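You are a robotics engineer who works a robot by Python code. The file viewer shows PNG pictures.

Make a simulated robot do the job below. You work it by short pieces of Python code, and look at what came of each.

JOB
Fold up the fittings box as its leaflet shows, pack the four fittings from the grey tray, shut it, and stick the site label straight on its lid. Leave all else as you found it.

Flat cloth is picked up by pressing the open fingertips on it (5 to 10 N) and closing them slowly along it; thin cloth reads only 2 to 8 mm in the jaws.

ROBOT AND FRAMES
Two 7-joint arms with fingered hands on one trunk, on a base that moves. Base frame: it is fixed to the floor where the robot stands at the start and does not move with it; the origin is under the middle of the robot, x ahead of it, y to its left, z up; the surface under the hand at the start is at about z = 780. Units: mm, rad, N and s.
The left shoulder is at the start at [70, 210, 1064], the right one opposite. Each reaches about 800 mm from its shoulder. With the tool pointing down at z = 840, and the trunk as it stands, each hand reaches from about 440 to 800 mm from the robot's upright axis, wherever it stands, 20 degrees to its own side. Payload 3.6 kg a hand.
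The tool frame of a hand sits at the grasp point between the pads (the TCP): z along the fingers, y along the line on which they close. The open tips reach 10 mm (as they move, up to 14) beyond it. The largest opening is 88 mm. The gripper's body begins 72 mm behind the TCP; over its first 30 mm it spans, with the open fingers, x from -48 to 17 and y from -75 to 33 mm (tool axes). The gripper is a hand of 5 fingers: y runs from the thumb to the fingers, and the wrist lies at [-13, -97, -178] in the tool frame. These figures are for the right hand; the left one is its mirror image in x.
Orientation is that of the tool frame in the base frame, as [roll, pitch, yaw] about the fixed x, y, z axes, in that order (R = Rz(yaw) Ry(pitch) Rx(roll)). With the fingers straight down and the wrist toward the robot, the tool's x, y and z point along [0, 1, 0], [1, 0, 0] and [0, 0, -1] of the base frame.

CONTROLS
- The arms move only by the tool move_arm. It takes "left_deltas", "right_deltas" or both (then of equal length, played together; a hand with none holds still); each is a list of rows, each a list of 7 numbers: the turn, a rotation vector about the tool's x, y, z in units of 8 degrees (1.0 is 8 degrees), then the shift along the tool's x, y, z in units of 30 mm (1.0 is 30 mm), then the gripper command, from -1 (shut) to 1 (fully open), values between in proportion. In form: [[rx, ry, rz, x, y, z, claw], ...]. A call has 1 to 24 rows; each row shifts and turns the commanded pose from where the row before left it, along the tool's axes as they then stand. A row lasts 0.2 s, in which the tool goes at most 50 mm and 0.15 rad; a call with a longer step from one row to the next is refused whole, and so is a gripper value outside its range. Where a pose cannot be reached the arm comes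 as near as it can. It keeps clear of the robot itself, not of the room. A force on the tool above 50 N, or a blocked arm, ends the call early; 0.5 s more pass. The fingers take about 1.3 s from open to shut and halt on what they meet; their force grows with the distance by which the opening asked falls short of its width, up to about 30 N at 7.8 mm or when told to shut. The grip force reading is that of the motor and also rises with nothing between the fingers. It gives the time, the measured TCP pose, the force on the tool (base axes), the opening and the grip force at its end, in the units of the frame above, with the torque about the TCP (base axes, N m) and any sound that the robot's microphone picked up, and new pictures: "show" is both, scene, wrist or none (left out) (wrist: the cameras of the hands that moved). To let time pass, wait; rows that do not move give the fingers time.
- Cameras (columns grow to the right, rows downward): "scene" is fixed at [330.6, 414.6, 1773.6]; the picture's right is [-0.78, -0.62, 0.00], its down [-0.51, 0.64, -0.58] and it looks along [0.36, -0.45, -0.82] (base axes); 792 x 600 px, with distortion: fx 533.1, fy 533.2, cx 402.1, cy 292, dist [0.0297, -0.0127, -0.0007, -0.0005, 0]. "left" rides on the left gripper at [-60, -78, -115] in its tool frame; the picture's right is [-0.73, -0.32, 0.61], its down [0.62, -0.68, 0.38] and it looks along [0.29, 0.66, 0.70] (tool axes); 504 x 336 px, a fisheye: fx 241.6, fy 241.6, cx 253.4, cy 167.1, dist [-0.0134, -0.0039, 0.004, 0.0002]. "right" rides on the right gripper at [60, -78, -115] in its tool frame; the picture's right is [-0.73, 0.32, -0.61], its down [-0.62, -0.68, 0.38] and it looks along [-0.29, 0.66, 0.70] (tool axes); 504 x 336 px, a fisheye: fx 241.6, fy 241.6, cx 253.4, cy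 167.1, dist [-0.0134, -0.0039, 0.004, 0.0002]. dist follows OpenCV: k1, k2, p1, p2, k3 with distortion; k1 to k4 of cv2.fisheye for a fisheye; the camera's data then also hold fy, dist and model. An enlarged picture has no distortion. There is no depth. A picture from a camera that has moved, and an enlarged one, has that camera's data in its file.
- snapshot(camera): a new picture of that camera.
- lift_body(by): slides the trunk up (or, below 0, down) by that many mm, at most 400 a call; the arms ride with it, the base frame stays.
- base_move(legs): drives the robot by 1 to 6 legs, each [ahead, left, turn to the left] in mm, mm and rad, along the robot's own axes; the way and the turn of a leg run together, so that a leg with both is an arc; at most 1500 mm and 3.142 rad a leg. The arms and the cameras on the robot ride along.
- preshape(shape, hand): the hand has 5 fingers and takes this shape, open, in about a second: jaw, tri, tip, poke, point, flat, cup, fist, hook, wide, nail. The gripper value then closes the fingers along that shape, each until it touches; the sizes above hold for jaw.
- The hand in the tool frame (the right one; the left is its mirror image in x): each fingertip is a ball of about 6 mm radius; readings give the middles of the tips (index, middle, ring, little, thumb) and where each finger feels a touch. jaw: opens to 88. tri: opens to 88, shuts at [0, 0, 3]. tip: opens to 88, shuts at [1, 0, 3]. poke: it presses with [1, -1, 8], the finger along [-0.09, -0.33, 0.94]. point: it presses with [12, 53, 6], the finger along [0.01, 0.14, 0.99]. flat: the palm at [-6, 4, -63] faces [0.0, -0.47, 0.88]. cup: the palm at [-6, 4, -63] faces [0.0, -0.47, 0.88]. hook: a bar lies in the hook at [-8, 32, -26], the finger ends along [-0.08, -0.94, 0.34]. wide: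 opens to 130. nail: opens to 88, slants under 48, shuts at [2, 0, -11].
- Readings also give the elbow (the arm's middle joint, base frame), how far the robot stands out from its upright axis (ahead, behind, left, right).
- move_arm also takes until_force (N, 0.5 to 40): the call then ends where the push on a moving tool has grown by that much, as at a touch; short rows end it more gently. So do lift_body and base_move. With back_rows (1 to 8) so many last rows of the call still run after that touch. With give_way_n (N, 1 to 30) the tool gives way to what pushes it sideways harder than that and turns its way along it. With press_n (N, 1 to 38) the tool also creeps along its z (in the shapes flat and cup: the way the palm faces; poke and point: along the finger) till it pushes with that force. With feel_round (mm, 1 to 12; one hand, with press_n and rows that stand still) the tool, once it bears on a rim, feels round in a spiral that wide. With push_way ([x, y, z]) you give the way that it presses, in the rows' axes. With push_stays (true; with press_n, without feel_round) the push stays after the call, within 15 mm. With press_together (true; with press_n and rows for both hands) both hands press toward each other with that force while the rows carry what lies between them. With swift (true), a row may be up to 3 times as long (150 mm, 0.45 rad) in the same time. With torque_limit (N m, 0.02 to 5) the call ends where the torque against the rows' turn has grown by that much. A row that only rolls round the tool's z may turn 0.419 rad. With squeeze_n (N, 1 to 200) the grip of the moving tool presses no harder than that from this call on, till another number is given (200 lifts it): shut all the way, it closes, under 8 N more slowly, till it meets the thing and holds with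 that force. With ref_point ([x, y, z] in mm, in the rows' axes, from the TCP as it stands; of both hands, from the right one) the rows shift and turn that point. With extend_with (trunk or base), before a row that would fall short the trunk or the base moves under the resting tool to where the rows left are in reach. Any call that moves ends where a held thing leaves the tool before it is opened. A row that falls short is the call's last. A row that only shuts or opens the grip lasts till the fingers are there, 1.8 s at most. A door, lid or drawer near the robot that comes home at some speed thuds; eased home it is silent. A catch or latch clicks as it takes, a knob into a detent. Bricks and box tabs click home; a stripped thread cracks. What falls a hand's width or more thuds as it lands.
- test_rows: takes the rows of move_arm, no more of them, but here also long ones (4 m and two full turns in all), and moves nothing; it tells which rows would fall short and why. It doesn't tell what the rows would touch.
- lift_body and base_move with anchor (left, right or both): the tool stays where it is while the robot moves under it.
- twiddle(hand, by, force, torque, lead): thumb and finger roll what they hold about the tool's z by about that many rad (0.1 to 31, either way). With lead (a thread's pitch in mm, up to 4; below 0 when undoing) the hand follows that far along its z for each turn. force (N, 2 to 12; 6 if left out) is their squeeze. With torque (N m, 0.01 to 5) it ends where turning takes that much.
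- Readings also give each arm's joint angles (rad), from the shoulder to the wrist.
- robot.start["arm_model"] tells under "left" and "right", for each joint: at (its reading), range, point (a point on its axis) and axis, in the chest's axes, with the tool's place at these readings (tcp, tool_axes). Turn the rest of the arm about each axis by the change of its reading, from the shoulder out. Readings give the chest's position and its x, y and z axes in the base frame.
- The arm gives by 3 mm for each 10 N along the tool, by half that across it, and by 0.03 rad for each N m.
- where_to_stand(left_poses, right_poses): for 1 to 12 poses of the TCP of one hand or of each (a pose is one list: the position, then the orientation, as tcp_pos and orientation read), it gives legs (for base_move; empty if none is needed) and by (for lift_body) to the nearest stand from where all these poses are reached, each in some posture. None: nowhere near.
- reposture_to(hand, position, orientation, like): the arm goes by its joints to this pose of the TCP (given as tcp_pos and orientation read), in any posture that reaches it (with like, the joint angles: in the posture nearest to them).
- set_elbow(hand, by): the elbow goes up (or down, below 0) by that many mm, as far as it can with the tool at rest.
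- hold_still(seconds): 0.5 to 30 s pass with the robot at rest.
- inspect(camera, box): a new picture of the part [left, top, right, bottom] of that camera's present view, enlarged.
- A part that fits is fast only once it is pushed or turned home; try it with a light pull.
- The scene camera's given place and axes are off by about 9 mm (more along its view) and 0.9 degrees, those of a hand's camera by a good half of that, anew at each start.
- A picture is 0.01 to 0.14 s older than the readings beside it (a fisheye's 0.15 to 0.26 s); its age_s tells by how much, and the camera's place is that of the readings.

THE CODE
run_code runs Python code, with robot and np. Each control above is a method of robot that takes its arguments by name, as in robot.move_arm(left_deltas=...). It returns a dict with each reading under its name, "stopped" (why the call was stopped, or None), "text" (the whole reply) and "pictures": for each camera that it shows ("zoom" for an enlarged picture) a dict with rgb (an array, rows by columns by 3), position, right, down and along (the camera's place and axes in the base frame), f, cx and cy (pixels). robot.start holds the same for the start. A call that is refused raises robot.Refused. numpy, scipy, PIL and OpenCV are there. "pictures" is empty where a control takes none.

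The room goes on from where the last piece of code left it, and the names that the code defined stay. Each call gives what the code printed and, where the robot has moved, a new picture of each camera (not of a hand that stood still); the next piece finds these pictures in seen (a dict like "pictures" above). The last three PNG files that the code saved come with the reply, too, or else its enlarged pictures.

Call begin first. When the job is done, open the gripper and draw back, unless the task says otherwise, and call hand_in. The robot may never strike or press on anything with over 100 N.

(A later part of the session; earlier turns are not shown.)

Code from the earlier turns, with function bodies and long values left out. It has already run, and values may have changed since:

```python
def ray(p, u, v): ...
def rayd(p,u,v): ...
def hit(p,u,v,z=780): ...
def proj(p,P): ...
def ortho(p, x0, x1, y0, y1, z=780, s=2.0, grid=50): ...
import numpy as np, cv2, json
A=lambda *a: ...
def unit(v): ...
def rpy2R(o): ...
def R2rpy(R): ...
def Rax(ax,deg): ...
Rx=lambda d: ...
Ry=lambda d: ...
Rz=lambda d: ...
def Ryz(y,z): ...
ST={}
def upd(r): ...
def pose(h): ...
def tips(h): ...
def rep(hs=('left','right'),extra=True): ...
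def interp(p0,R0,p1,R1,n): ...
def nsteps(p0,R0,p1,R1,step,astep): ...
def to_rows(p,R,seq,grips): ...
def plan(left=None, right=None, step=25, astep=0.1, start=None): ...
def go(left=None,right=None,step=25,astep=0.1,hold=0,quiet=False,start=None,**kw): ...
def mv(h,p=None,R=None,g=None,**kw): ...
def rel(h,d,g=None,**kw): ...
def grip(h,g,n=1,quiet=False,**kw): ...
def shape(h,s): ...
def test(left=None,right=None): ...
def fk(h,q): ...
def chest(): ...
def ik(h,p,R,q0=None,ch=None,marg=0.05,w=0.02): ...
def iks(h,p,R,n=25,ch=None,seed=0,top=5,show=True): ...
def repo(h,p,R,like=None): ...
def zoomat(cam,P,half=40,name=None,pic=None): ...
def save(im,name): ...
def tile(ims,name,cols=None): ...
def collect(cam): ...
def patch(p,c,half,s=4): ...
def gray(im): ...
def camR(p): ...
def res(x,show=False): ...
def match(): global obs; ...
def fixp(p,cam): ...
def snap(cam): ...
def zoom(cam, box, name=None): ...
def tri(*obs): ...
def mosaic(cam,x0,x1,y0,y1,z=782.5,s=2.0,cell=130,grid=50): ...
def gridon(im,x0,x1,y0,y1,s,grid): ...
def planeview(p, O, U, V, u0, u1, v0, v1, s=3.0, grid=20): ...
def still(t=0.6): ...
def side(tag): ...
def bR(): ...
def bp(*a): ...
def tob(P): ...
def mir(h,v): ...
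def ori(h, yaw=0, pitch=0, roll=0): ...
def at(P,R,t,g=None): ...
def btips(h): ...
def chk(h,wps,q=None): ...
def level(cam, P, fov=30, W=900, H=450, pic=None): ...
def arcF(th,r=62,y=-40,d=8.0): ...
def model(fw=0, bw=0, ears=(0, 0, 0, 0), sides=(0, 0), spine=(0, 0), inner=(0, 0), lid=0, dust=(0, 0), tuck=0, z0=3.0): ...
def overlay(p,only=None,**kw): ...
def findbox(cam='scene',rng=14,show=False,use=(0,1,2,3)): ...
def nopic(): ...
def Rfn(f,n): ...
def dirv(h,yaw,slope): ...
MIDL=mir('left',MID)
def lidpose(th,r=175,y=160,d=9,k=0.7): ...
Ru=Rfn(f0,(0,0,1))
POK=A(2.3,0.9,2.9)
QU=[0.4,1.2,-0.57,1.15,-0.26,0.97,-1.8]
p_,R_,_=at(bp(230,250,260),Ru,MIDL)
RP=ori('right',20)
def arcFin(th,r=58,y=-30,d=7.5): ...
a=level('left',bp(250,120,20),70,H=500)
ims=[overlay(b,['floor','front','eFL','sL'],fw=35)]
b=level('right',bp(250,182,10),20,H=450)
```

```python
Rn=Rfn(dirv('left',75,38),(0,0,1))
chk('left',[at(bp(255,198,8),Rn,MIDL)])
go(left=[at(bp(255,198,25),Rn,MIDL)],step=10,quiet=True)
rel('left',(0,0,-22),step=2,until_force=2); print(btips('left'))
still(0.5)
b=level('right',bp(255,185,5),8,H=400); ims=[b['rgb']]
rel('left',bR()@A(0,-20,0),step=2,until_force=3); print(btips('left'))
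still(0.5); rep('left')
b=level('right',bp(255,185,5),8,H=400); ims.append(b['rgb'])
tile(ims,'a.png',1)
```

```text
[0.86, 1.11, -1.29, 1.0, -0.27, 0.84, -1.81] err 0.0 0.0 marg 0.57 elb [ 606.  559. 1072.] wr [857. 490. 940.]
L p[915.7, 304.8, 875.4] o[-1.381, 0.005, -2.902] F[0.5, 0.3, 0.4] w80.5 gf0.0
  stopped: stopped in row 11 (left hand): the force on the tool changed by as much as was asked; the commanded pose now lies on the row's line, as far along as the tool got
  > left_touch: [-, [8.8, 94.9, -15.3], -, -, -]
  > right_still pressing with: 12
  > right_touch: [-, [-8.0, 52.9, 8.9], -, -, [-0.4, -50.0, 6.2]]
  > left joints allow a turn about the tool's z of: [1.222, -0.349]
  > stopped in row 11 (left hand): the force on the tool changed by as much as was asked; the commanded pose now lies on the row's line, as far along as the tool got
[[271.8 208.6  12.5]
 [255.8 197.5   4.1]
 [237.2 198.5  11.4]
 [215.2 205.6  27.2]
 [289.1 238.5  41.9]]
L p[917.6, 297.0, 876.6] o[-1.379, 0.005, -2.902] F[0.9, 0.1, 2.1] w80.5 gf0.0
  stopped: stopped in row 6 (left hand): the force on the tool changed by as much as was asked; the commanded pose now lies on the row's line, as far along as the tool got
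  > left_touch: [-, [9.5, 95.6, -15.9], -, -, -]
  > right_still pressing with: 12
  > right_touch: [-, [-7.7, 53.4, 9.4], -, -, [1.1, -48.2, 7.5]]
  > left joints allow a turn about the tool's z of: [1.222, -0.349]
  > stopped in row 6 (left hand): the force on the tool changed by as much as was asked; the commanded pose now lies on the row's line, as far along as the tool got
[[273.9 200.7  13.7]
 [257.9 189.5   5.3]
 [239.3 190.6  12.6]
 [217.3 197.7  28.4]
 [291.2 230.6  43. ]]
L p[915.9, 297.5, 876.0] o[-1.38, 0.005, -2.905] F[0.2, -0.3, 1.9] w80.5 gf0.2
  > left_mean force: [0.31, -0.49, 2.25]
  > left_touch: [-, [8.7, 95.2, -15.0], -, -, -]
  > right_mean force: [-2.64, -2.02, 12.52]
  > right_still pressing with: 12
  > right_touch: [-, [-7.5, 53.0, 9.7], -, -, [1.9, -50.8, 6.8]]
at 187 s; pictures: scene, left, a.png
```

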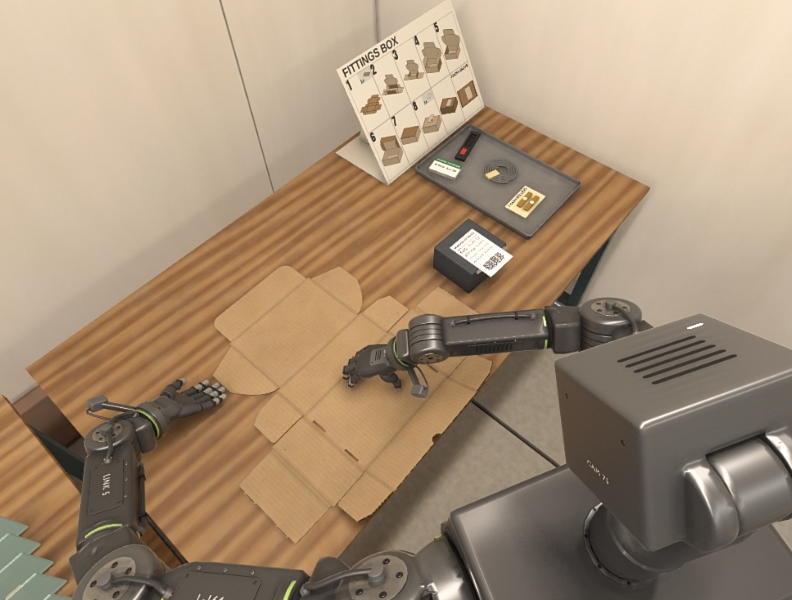

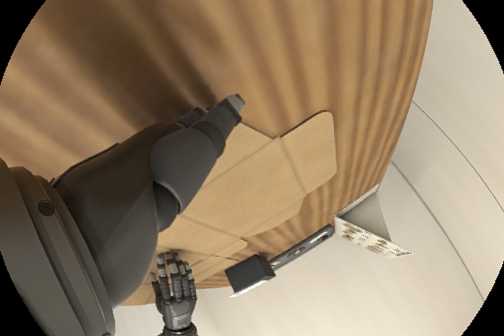

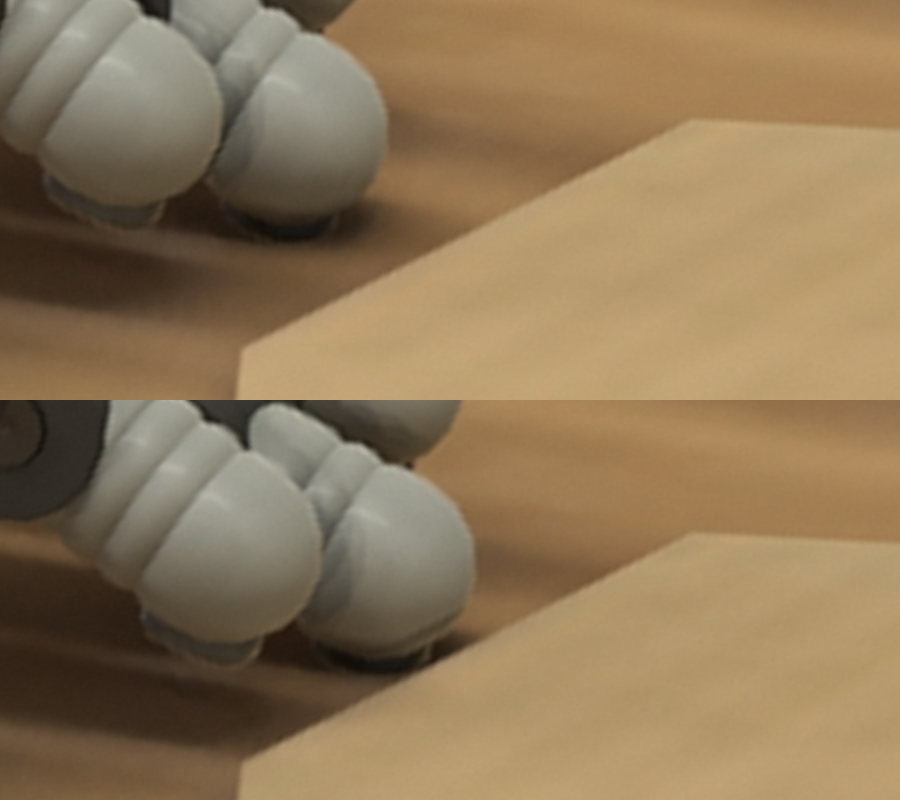

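```python
ims=[]
def lk():
    still(0.7); print(btips('left')[1],ST['left_mean force'],ST.get('left_touch'),'R',ST['right_mean force']); ims.append(level('right',bp(255,185,8),9,W=600,H=300)['rgb'])
P1=tips('left')[1]
rel('left',bR()@A(0,-6,0.5),step=1.5,quiet=True); lk()
rel('left',bR()@A(0,-2,6),step=2,quiet=True); lk()
rel('left',bR()@A(0,-2,6),step=2,quiet=True); lk()
tile(ims,'a.png',1)
```

```text
[256.1 186.2   6.4] [-0.39, 1.72, 4.2] [None, [8.8, 96.1, -15.1], None, None, None] R [-1.83, -1.6, 12.43]
[257.  185.3  10.5] [-0.08, 1.26, -0.36] [None, [12.7, 95.6, -16.8], None, None, None] R [-1.99, -1.89, 12.77]
[255.7 180.4  17.6] [-0.28, 0.03, -0.15] [None, [12.7, 95.6, -16.8], None, None, None] R [-1.9, -1.79, 12.04]
at 197 s; pictures: scene, right, left, a.png
```

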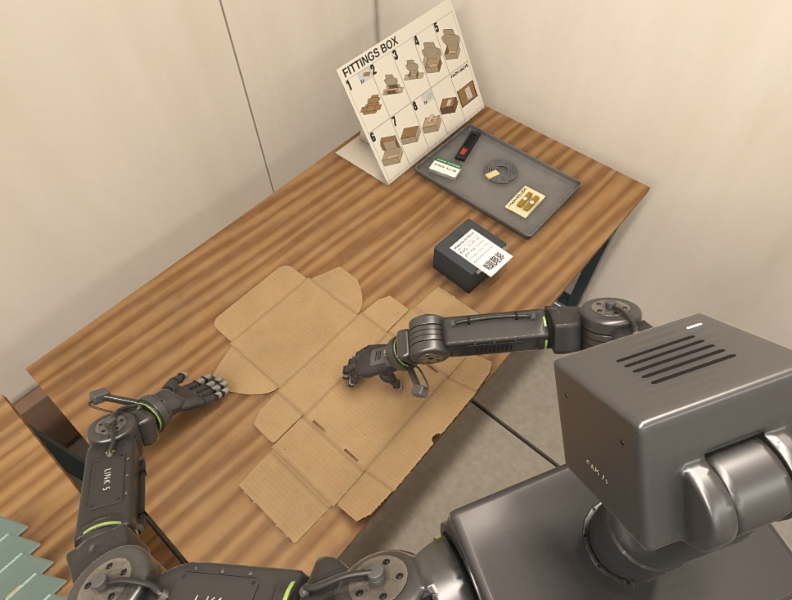

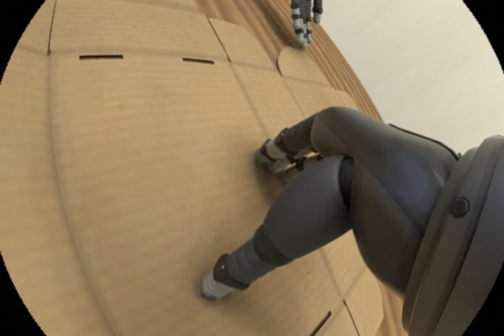

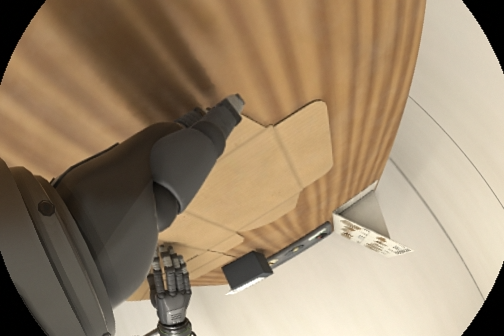

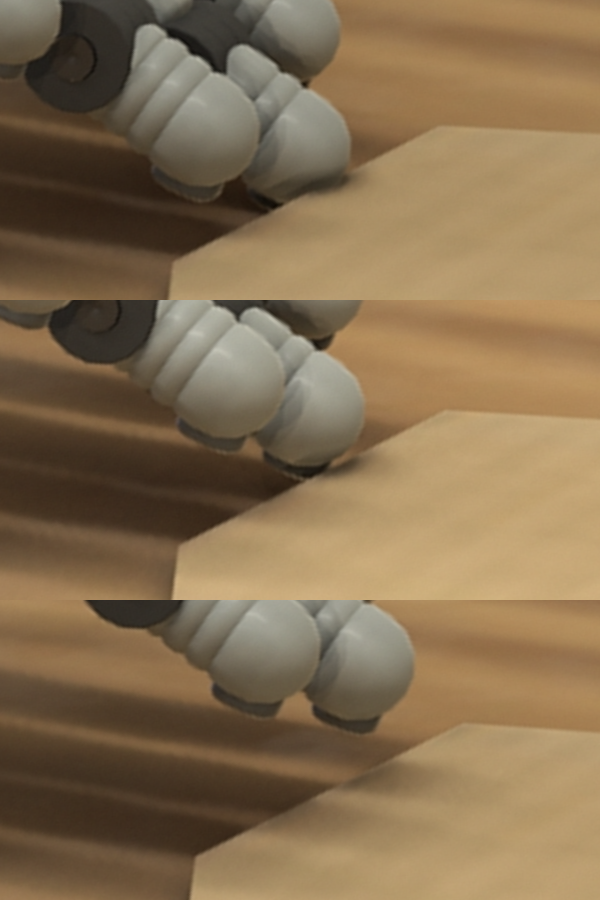

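```python
Ru=Rfn(dirv('left',72,20),(0,0,1))
go(left=[at(bp(250,205,30),Rn,MIDL),at(bp(243,205,20),Ru,MIDL)],step=10,quiet=True)
go(right=[(bp(20,-10,50),ori('right',35)),(bp(-20,-40,110),ori('right',25))],step=15,quiet=True); still(0.6)
findbox('right')
def pinchF(th,r,y,a,off=0,g=None):
    t=np.radians(th); u=A(-np.cos(t),0,np.sin(t)); n=A(np.sin(t),0,np.cos(t)); aa=np.radians(a)
    z=-u*np.cos(aa)+A(0,1,0)*np.sin(aa)
    return (bp(A(-80,y,2)+u*r-z*off),bR()@Ryz(n,z),g)
for a_ in (15,30,45):
    print(a_); w=pinchF(25,58,-40,a_)
    chk('right',[pinchF(25,58,-40,a_,60),w,(w[0]+A(35,0,160),Ry(25)@w[1])])
b=level('right',bp(-100,100,10),50,H=450)
tile([overlay(b,['floor','front','eFL','sL'],fw=22)],'a.png',1)
```

```text
box [648.4 111.2 780. ] -1.3 n 3 err 0.4
15
[-0.32, 0.69, -0.81, 1.99, 0.63, 0.57, -0.3] err 0.0 0.0 marg 0.52 elb [ 19. -99. 928.] wr [267.   6. 814.]
[-0.17, 0.54, -0.87, 1.81, 0.6, 0.54, -0.27] err 0.0 0.0 marg 0.7 elb [ 67. -78. 898.] wr [320.  20. 790.]
[-0.11, 0.21, -0.53, 2.46, 0.23, -0.89, 0.14] err 4.4 0.5 marg 0.05 elb [128. -11. 868.] wr [ 370.   19. 1030.]
30
[0.09, 0.88, -1.19, 1.88, 0.7, 0.75, -0.02] err 0.0 0.0 marg 0.63 elb [  77. -178.  958.] wr [290. -51. 803.]
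[0.16, 0.69, -1.21, 1.73, 0.68, 0.7, -0.02] err 0.0 0.0 marg 0.72 elb [ 117. -150.  924.] wr [338. -22. 781.]
[0.13, 0.59, -0.67, 2.39, 0.44, -0.61, 0.54] err 0.0 0.0 marg 0.12 elb [ 131. -134.  912.] wr [ 379.  -22. 1018.]
45
[0.4, 0.88, -1.44, 1.7, 0.57, 0.93, 0.37] err 0.0 0.0 marg 0.49 elb [ 127. -205.  973.] wr [326. -99. 786.]
[0.41, 0.7, -1.44, 1.59, 0.58, 0.87, 0.33] err 0.0 0.0 marg 0.55 elb [ 162. -176.  942.] wr [365. -57. 768.]
[0.41, 0.83, -0.96, 2.25, 0.66, -0.2, 0.71] err 0.0 0.0 marg 0.26 elb [ 147. -206.  973.] wr [398. -57. 995.]
at 206 s; pictures: scene, right, left, a.png
```

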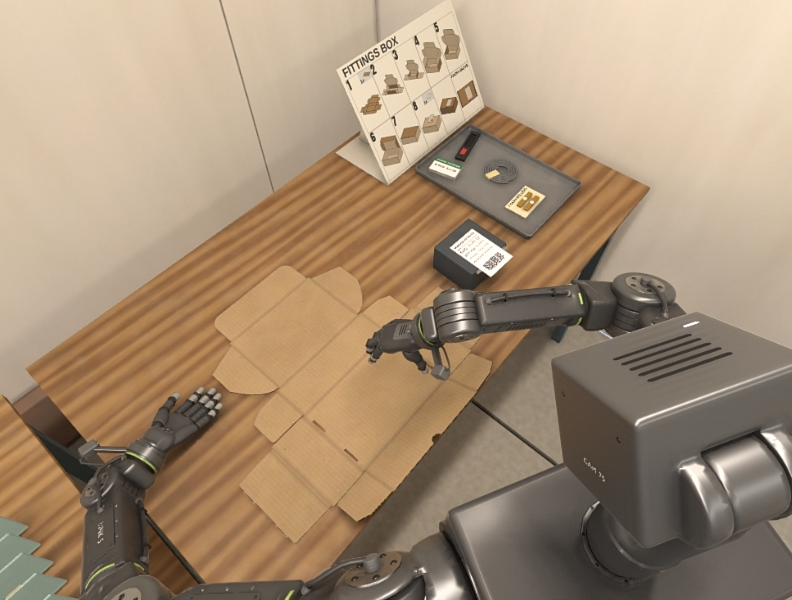

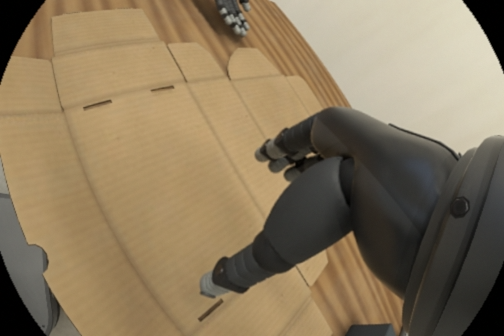

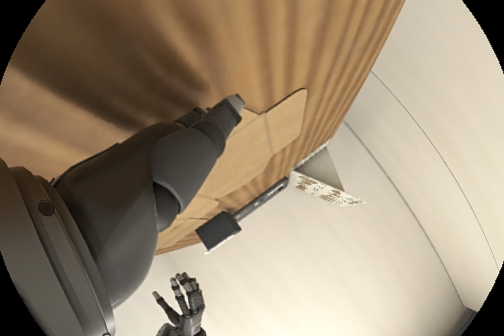

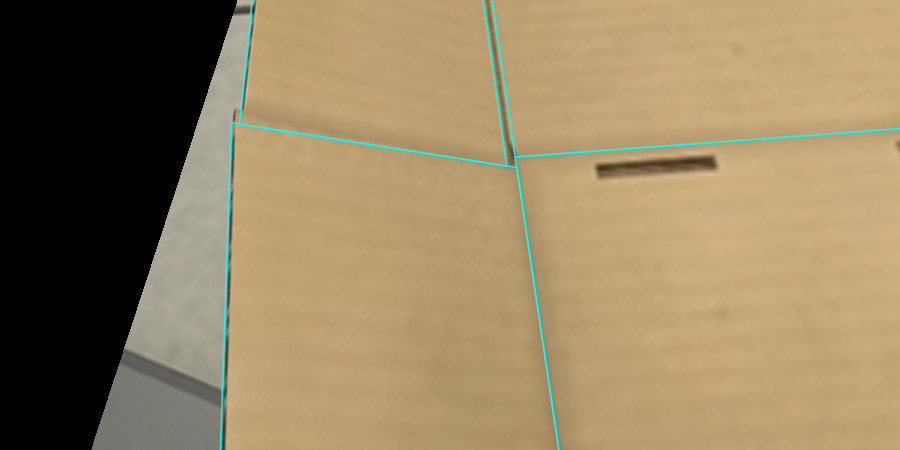

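```python
def pinchF(th,r,y,a,off=0,g=None,up=0,tilt=0):
    t=np.radians(th); u=A(-np.cos(t),0,np.sin(t)); n=A(np.sin(t),0,np.cos(t)); aa=np.radians(a)
    z=-u*np.cos(aa)+A(0,1,0)*np.sin(aa)
    return (bp(A(-80,y,2)+u*r-z*off+n*up),bR()@Ry(tilt)@Ryz(n,z),g)
W=[(bp(-100,-70,110),ori('right',30,35),-0.4),pinchF(23,58,-25,30,50,-0.4,35,6),pinchF(23,58,-25,30,45,-0.4,3,6)]
t=test(right=W+[pinchF(23,58,-25,30,0,-0.4,3,6)]); print(t)
if 'every row' in t:
    go(right=W,step=20); still(0.5); print(btips('right'))
    b=level('right',bp(-140,-25,25),50,H=500); c=level('scene',bp(-140,-25,25),14,H=500)
    tile([overlay(b,['front'],fw=23),c['rgb']],'a.png',1)
```

```text
every row is in reach
right fingertips at the last pose, as now bent (base frame): [[539.0, 94.0, 850.0], [547.0, 83.0, 848.0], [549.0, 68.0, 846.0], [541.0, 49.0, 848.0], [492.0, 91.0, 764.0]]
R p[480.0, 67.5, 823.7] o[2.022, -0.24, 2.008] F[0.0, 0.5, -0.3] w25.9 gf0.0
  > right joints allow a turn about the tool's z of: [1.396, -3.665]
[[-157.   -40.6   59.1]
 [-150.9  -53.3   56.9]
 [-146.8  -66.8   56. ]
 [-148.9  -83.8   57.6]
 [-174.6  -46.    25.2]]
at 212 s; pictures: scene, right, a.png
```

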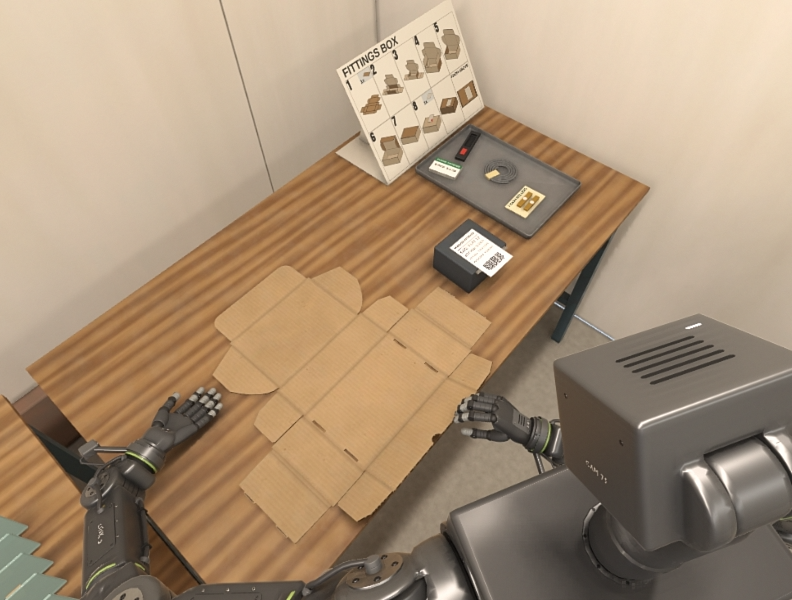

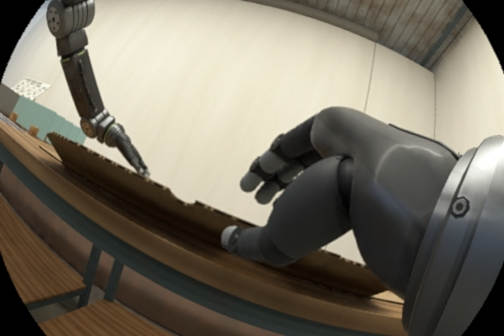

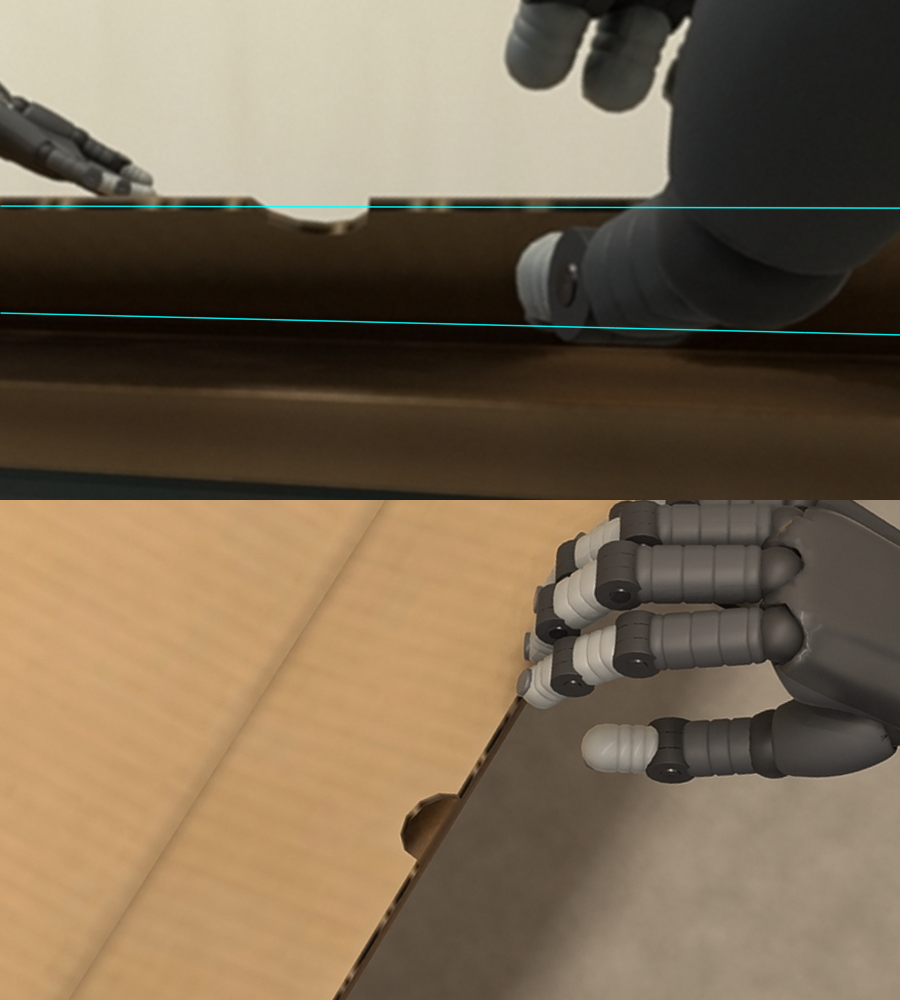

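```python
go(right=[pinchF(25,57,-25,30,0,-0.4,3,4)],step=8,until_force=4); print(btips('right'))
grip('right',-1,squeeze_n=12); print(btips('right'))
PG,RG=pose('right')
def liftF(f): return (PG+bR()@A(38*f**1.6,0,175*f),bR()@Ry(25*f)@bR().T@RG)
go(right=[liftF(f) for f in(0.15,0.3,0.5)],step=8,until_force=6); still(0.6)
b=level('left',bp(250,120,20),80,H=400); c=level('scene',bp(100,0,40),40,H=600)
tile([b['rgb'],overlay(c,['floor','lid','tuck'])],'a.png',1)
```

```text
R p[515.4, 88.2, 808.3] o[2.016, -0.241, 2.018] F[-0.3, -0.1, -0.5] w25.9 gf0.0
  > right joints allow a turn about the tool's z of: [1.047, -3.665]
[[-122.6  -19.3   43.8]
 [-116.3  -31.9   41.6]
 [-112.1  -45.4   40.7]
 [-114.2  -62.4   42.2]
 [-139.8  -24.7    9.7]]
R p[515.4, 88.5, 808.3] o[2.018, -0.239, 2.019] F[0.0, 0.7, 1.9] w0.0 gf11.8
  > left_mean force: [0.14, -0.18, -0.03]
  > right_mean force: [-0.02, -0.07, 0.64]
  > right_touch: [[4.1, 0.1, 3.2], [-9.5, 0.2, 3.9], [-23.4, 0.1, 1.2], [-36.6, 0.3, -8.9], [0.0, -2.9, 1.8]]
  > right joints allow a turn about the tool's z of: [1.047, -3.665]
[[-130.3  -20.7   30.6]
 [-125.3  -32.    28.6]
 [-119.7  -45.7   26.6]
 [-120.2  -61.7   25.7]
 [-134.5  -24.6   20.8]]
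R p[527.6, 87.8, 895.6] o[2.222, -0.341, 1.958] F[-0.9, -0.1, -0.7] w0.0 gf12.0
  > right_touch: [[4.2, 0.1, 3.8], [-9.1, -0.9, 3.3], [-22.9, -1.9, 0.3], [-36.6, -2.3, -10.3], [-0.2, -3.3, 3.0]]
  > right joints allow a turn about the tool's z of: [1.047, -4.712]
at 220 s; pictures: scene, right, a.png
```

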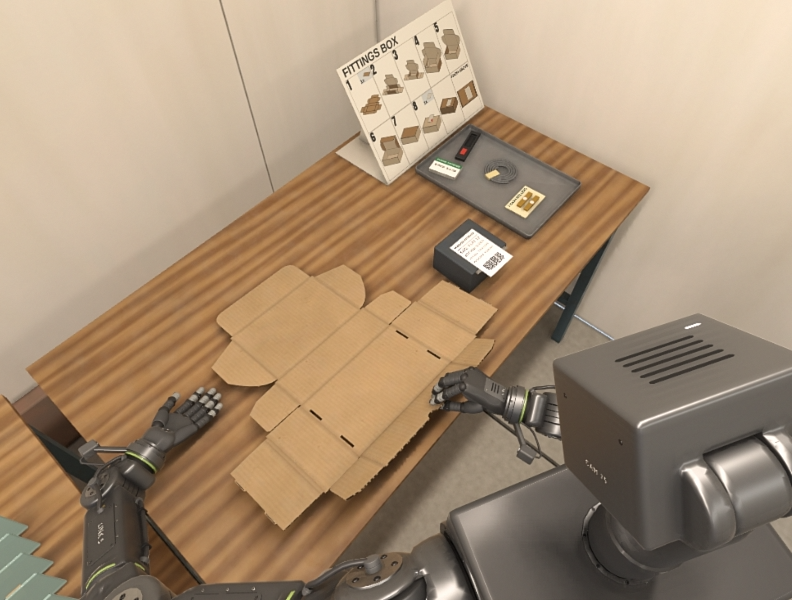

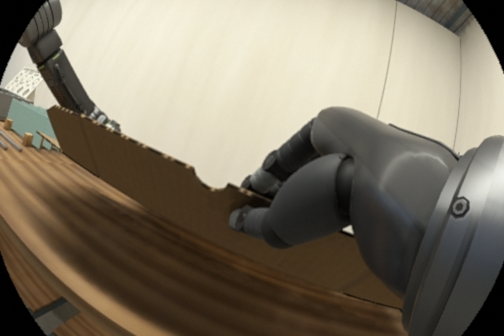

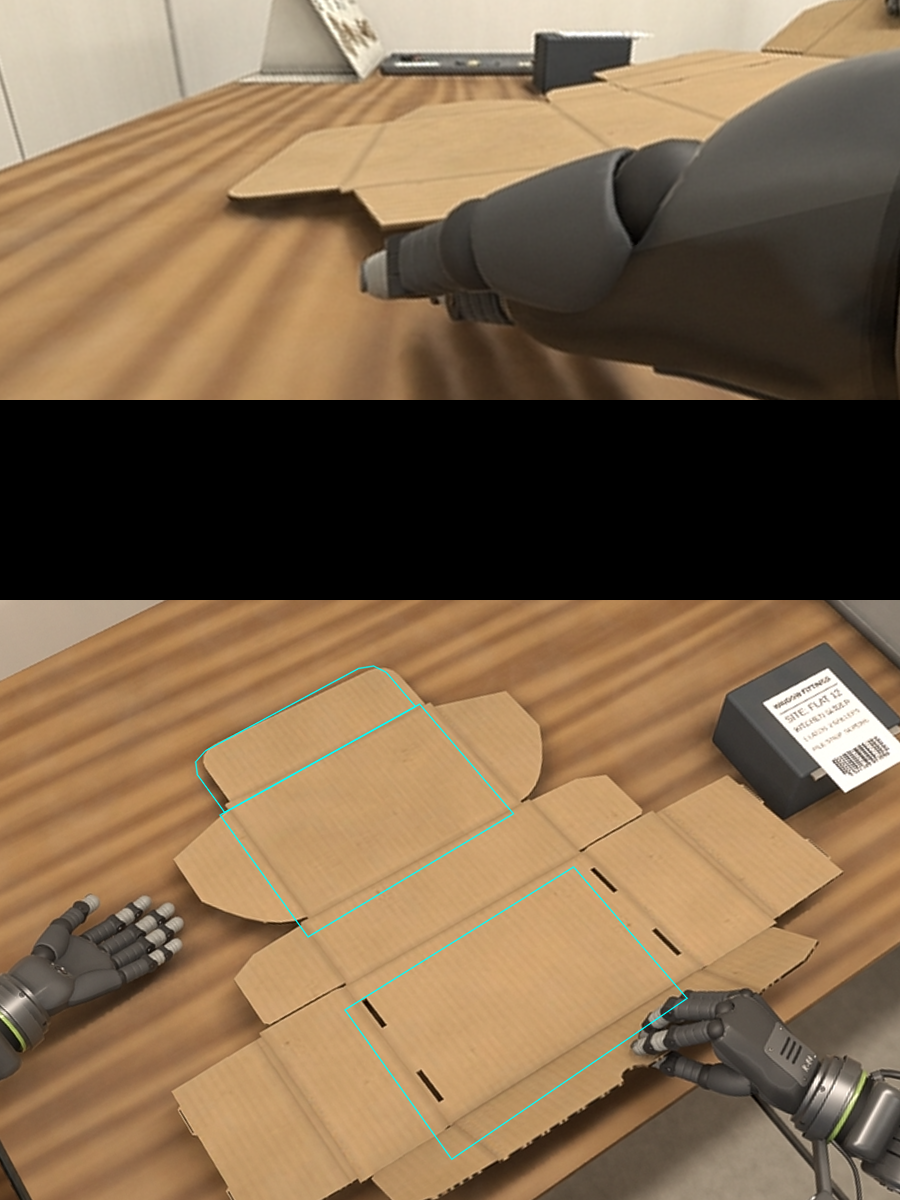

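```python
X,e=tri((b,383,226),(c,175,260)); print(tob(X),e)
X2,e=tri((b,229,195),(c,203,160)); print(tob(X2),e)
if tob(X)[2]>22:
    go(left=[at(bp(248,200,11),Ru,MIDL),at(bp(248,158,11),Ru,MIDL)],step=8,until_force=3); print(btips('left'))
    still(0.5); c=level('scene',bp(200,120,40),24,H=500); tile([c['rgb']],'a.png')
```

```text
[279.2 174.2  28.2] 0.4639695522871847
[371.4  97.5  14.5] 2.011593504782769
L p[900.1, 294.6, 876.5] o[-1.068, 0.001, -2.845] F[-0.2, 0.0, -0.2] w80.5 gf0.0
  > right_touch: [[4.9, -0.2, 4.1], [-8.9, -0.9, 3.1], [-22.8, -2.9, 1.3], [-36.1, -2.2, -10.0], [0.2, -2.7, 2.7]]
  > left joints allow a turn about the tool's z of: [1.047, -0.349]
[[262.9 172.8  15.9]
 [247.5 159.   11. ]
 [229.1 160.4  15.2]
 [205.4 170.3  26.5]
 [276.1 211.1  36.2]]
at 224 s; pictures: scene, left, a.png
```

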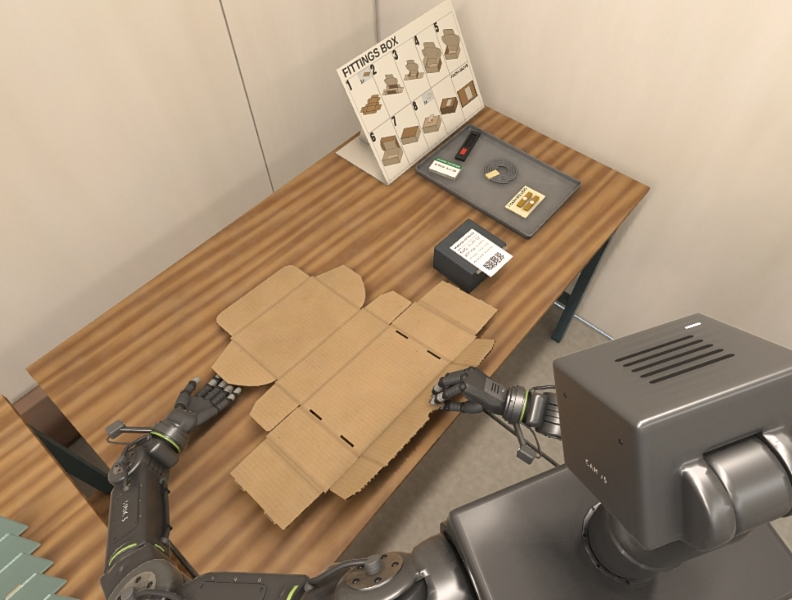

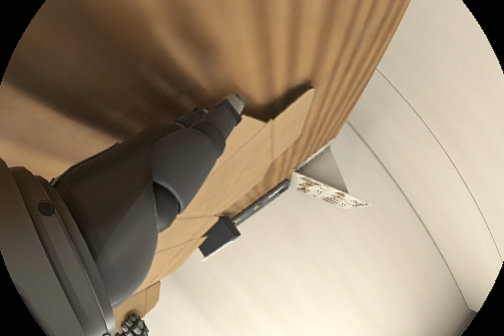

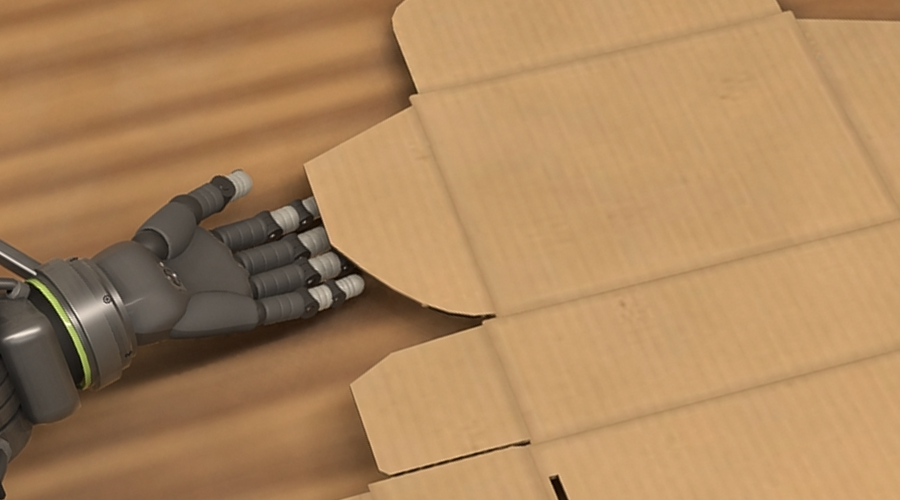

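```python
Ru2=Rfn(dirv('left',76,10),(0,0,1))
go(left=[at(bp(252,148,13),Ru,MIDL),at(bp(252,142,30),Ru2,MIDL)],step=8,quiet=True)
go(right=[liftF(f) for f in(0.3,0.15,0.01)],step=8,until_force=6)
grip('right',-0.45,quiet=True)
p_,R_=pose('right')
go(right=[(p_-R_[:,2]*45,R_),pinchF(23,58,-25,30,50,None,35,6),(bp(-100,-70,110),ori('right',30,35)),(bp(0,-20,90),ori('right',35),1)],step=20,quiet=True)
still(0.6); findbox('right')
c=level('scene',bp(100,50,40),36,H=600); tile([overlay(c,['floor','back','lid','dL'],bw=10)],'a.png')
```

```text
R p[516.1, 89.1, 811.1] o[2.027, -0.232, 2.022] F[-0.2, -0.1, 1.9] w0.0 gf11.8
  > left_touch: [-, -, -, [47.5, 60.3, -27.6], -]
  > right_touch: [[6.5, -0.6, 4.1], [-8.8, -0.9, 4.4], [-23.7, -0.9, 1.1], [-35.6, -2.6, -10.4], [0.2, -4.2, 2.2]]
  > right joints allow a turn about the tool's z of: [1.047, -3.665]
slots found [(array([  42. , -117.3]), array([  46.8, -125.5]), 0.9487922787666321)]
at 239 s; pictures: scene, right, left, a.png
```

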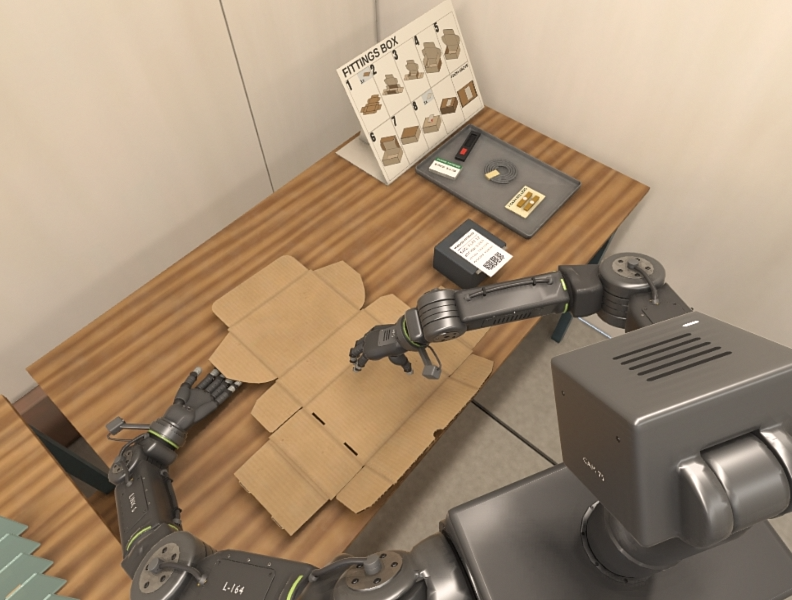

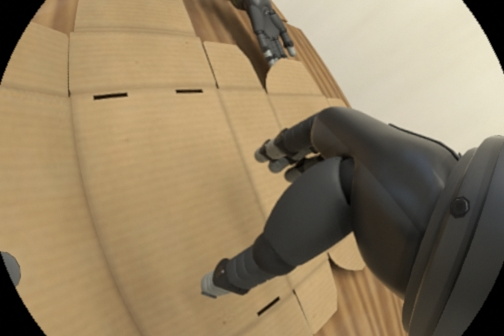

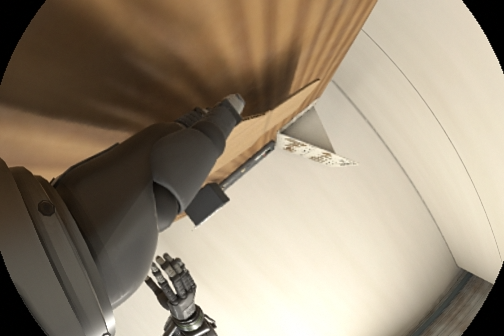

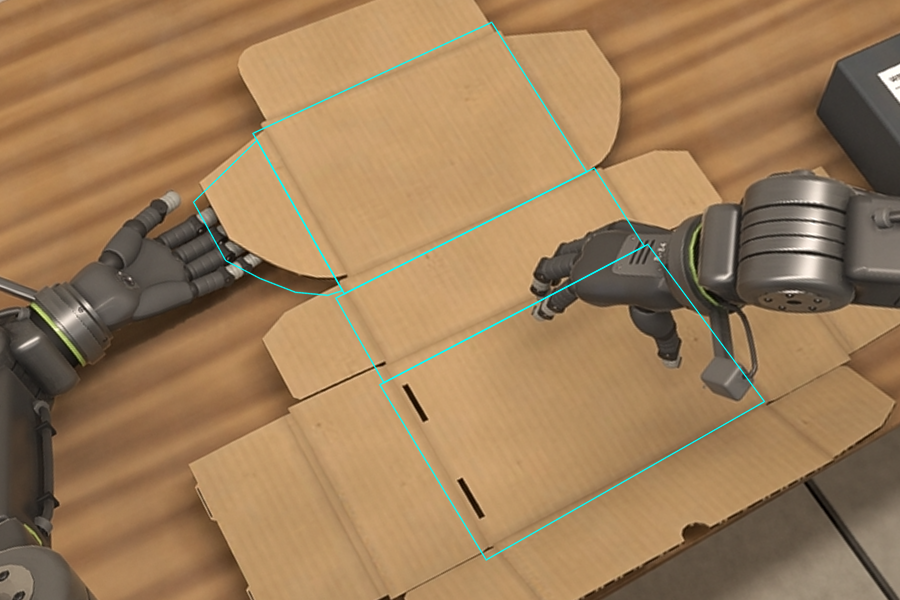

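```python
RH=ori('right',35)
go(right=[(bp(0,-10,40),RH),(bp(0,-10,15),RH)],step=6,quiet=True)
grip('right',1,n=8,press_n=14,push_stays=True); still(0.5); print(btips('right'))
findbox('right')
f0=dirv('left',78,8)
def lidpose(th,r=172,y=140,d=9,k=0.5):
    t=np.radians(th); P=bp(80+r*np.cos(t)+d*np.sin(t),y,2+r*np.sin(t)-d*np.cos(t))
    Q=Ry(-min(th*0.9,30+th*0.22)); return at(P,Rfn(Q@f0,Q@A(0,0,1)),MIDL)
print(test(left=[lidpose(t) for t in(15,30,50,70,90,110,130)]))
for th in(18,30,45):
    go(left=[lidpose(th)],step=8,quiet=True); still(0.6); print(th,ST['left_mean force'],ST.get('left_touch'),ST['right_tcp_pos'],ST['right_mean force'])
b=level('right',bp(170,100,80),60,H=500); c=level('scene',bp(100,50,60),36,H=600)
tile([overlay(b,['floor','back','lid','dL'],bw=45),overlay(c,['floor','back','lid','dL'],bw=45)],'a.png',1)
```

```text
R p[649.9, 101.2, 790.9] o[3.116, 0.009, 2.154] F[0.5, -1.7, 12.9] w80.7 gf0.0
  > left_mean force: [-0.17, 0.55, -1.98]
  > left_touch: [-, -, -, [47.2, 65.9, -31.2], -]
  > right_mean force: [0.48, -1.36, 9.49]
  > right_still pressing with: 14
  > right_touch: [-, [-6.9, 53.3, 9.0], -, -, [0.3, -50.7, 5.6]]
  > right joints allow a turn about the tool's z of: [1.92, -1.571]
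[[ 37.7  21.1   8.5]
 [ 47.2  11.    9.4]
 [ 56.3  -1.   11.4]
 [ 61.4 -12.   29.1]
 [-39.8 -37.    9. ]]
box [650.4 106.9 780. ] -2.99 n 3 err 0.3
every row is in reach
left fingertips at the last pose, as now bent (base frame): [[642.0, 259.0, 935.0], [635.0, 246.0, 919.0], [624.0, 251.0, 904.0], [604.0, 267.0, 890.0], [641.0, 300.0, 955.0]]
18 [0.36, 1.53, -1.69] [None, None, [26.5, 78.7, -14.6], [46.0, 61.1, -25.3], None] [650.3, 99.8, 791.6] [-0.19, -1.77, 14.96]
30 [0.59, 0.15, -2.55] [None, None, [27.4, 80.2, -16.0], [47.1, 62.0, -27.3], None] [650.5, 100.3, 791.7] [-2.15, -2.79, 13.89]
45 [1.18, 0.58, -1.77] [None, None, [28.1, 80.0, -17.1], [47.0, 61.7, -25.5], None] [650.6, 100.2, 791.8] [-2.46, -2.48, 12.94]
at 262 s; pictures: scene, right, left, a.png
```

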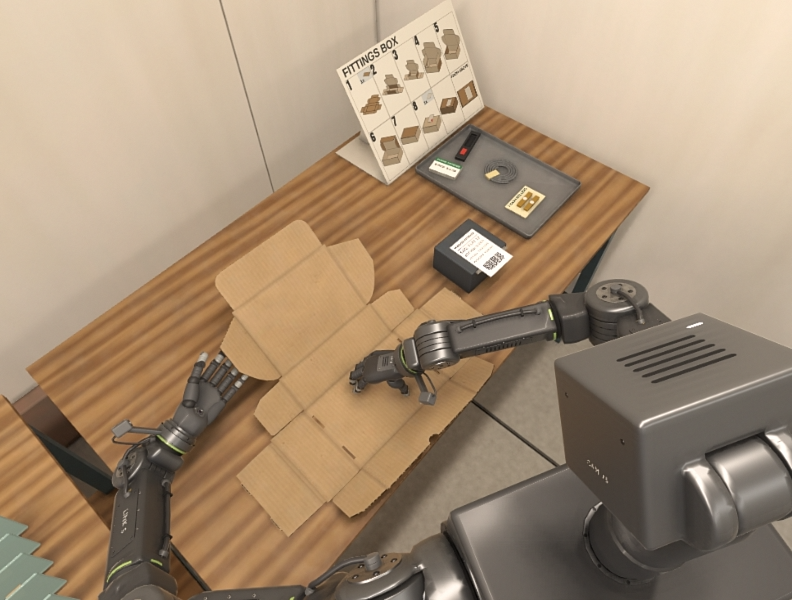

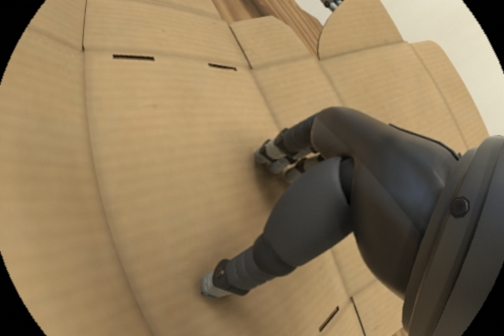

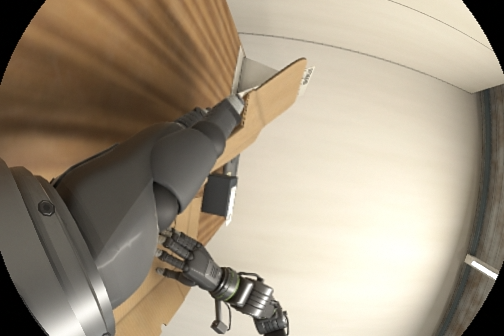

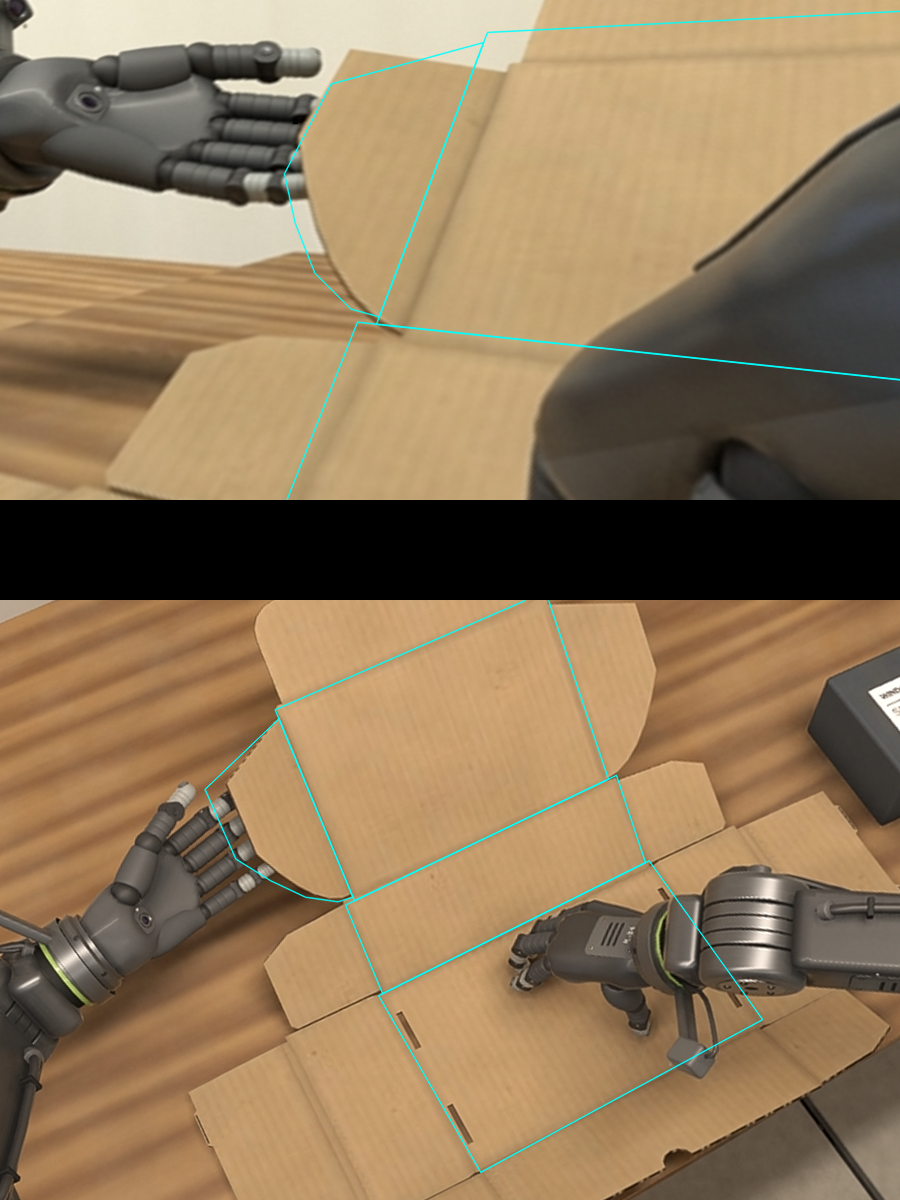

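```python
go(left=[lidpose(44,170,116)],step=6,quiet=True)
for th in(58,72,86):
    go(left=[lidpose(th,170,116)],step=8,quiet=True); still(0.6); print(th,ST['left_mean force'],ST.get('left_touch'),ST['right_tcp_pos'],ST['right_mean force'])
findbox('right')
b=level('right',bp(100,130,110),70,H=600); c=level('scene',bp(60,50,120),36,H=600)
tile([overlay(b,['floor','back','lid','dL'],bw=86),overlay(c,['floor','back','lid','dL','tuck'],bw=86)],'a.png',1)
```

```text
58 [1.56, 1.26, -2.52] [None, None, None, [46.2, 60.9, -26.3], None] [650.5, 100.6, 791.7] [-2.34, -3.6, 13.46]
72 [1.48, 0.21, 0.37] [None, None, None, [47.8, 64.7, -30.6], None] [650.7, 100.6, 791.9] [-2.13, -2.38, 13.62]
86 [1.69, 1.03, -0.57] [None, None, None, [49.4, 60.7, -26.7], None] [650.5, 100.4, 791.9] [-3.31, -2.94, 14.02]
box [649.8 107.1 780. ] -4.4 n 3 err 1.2
at 274 s; pictures: scene, right, left, a.png
```

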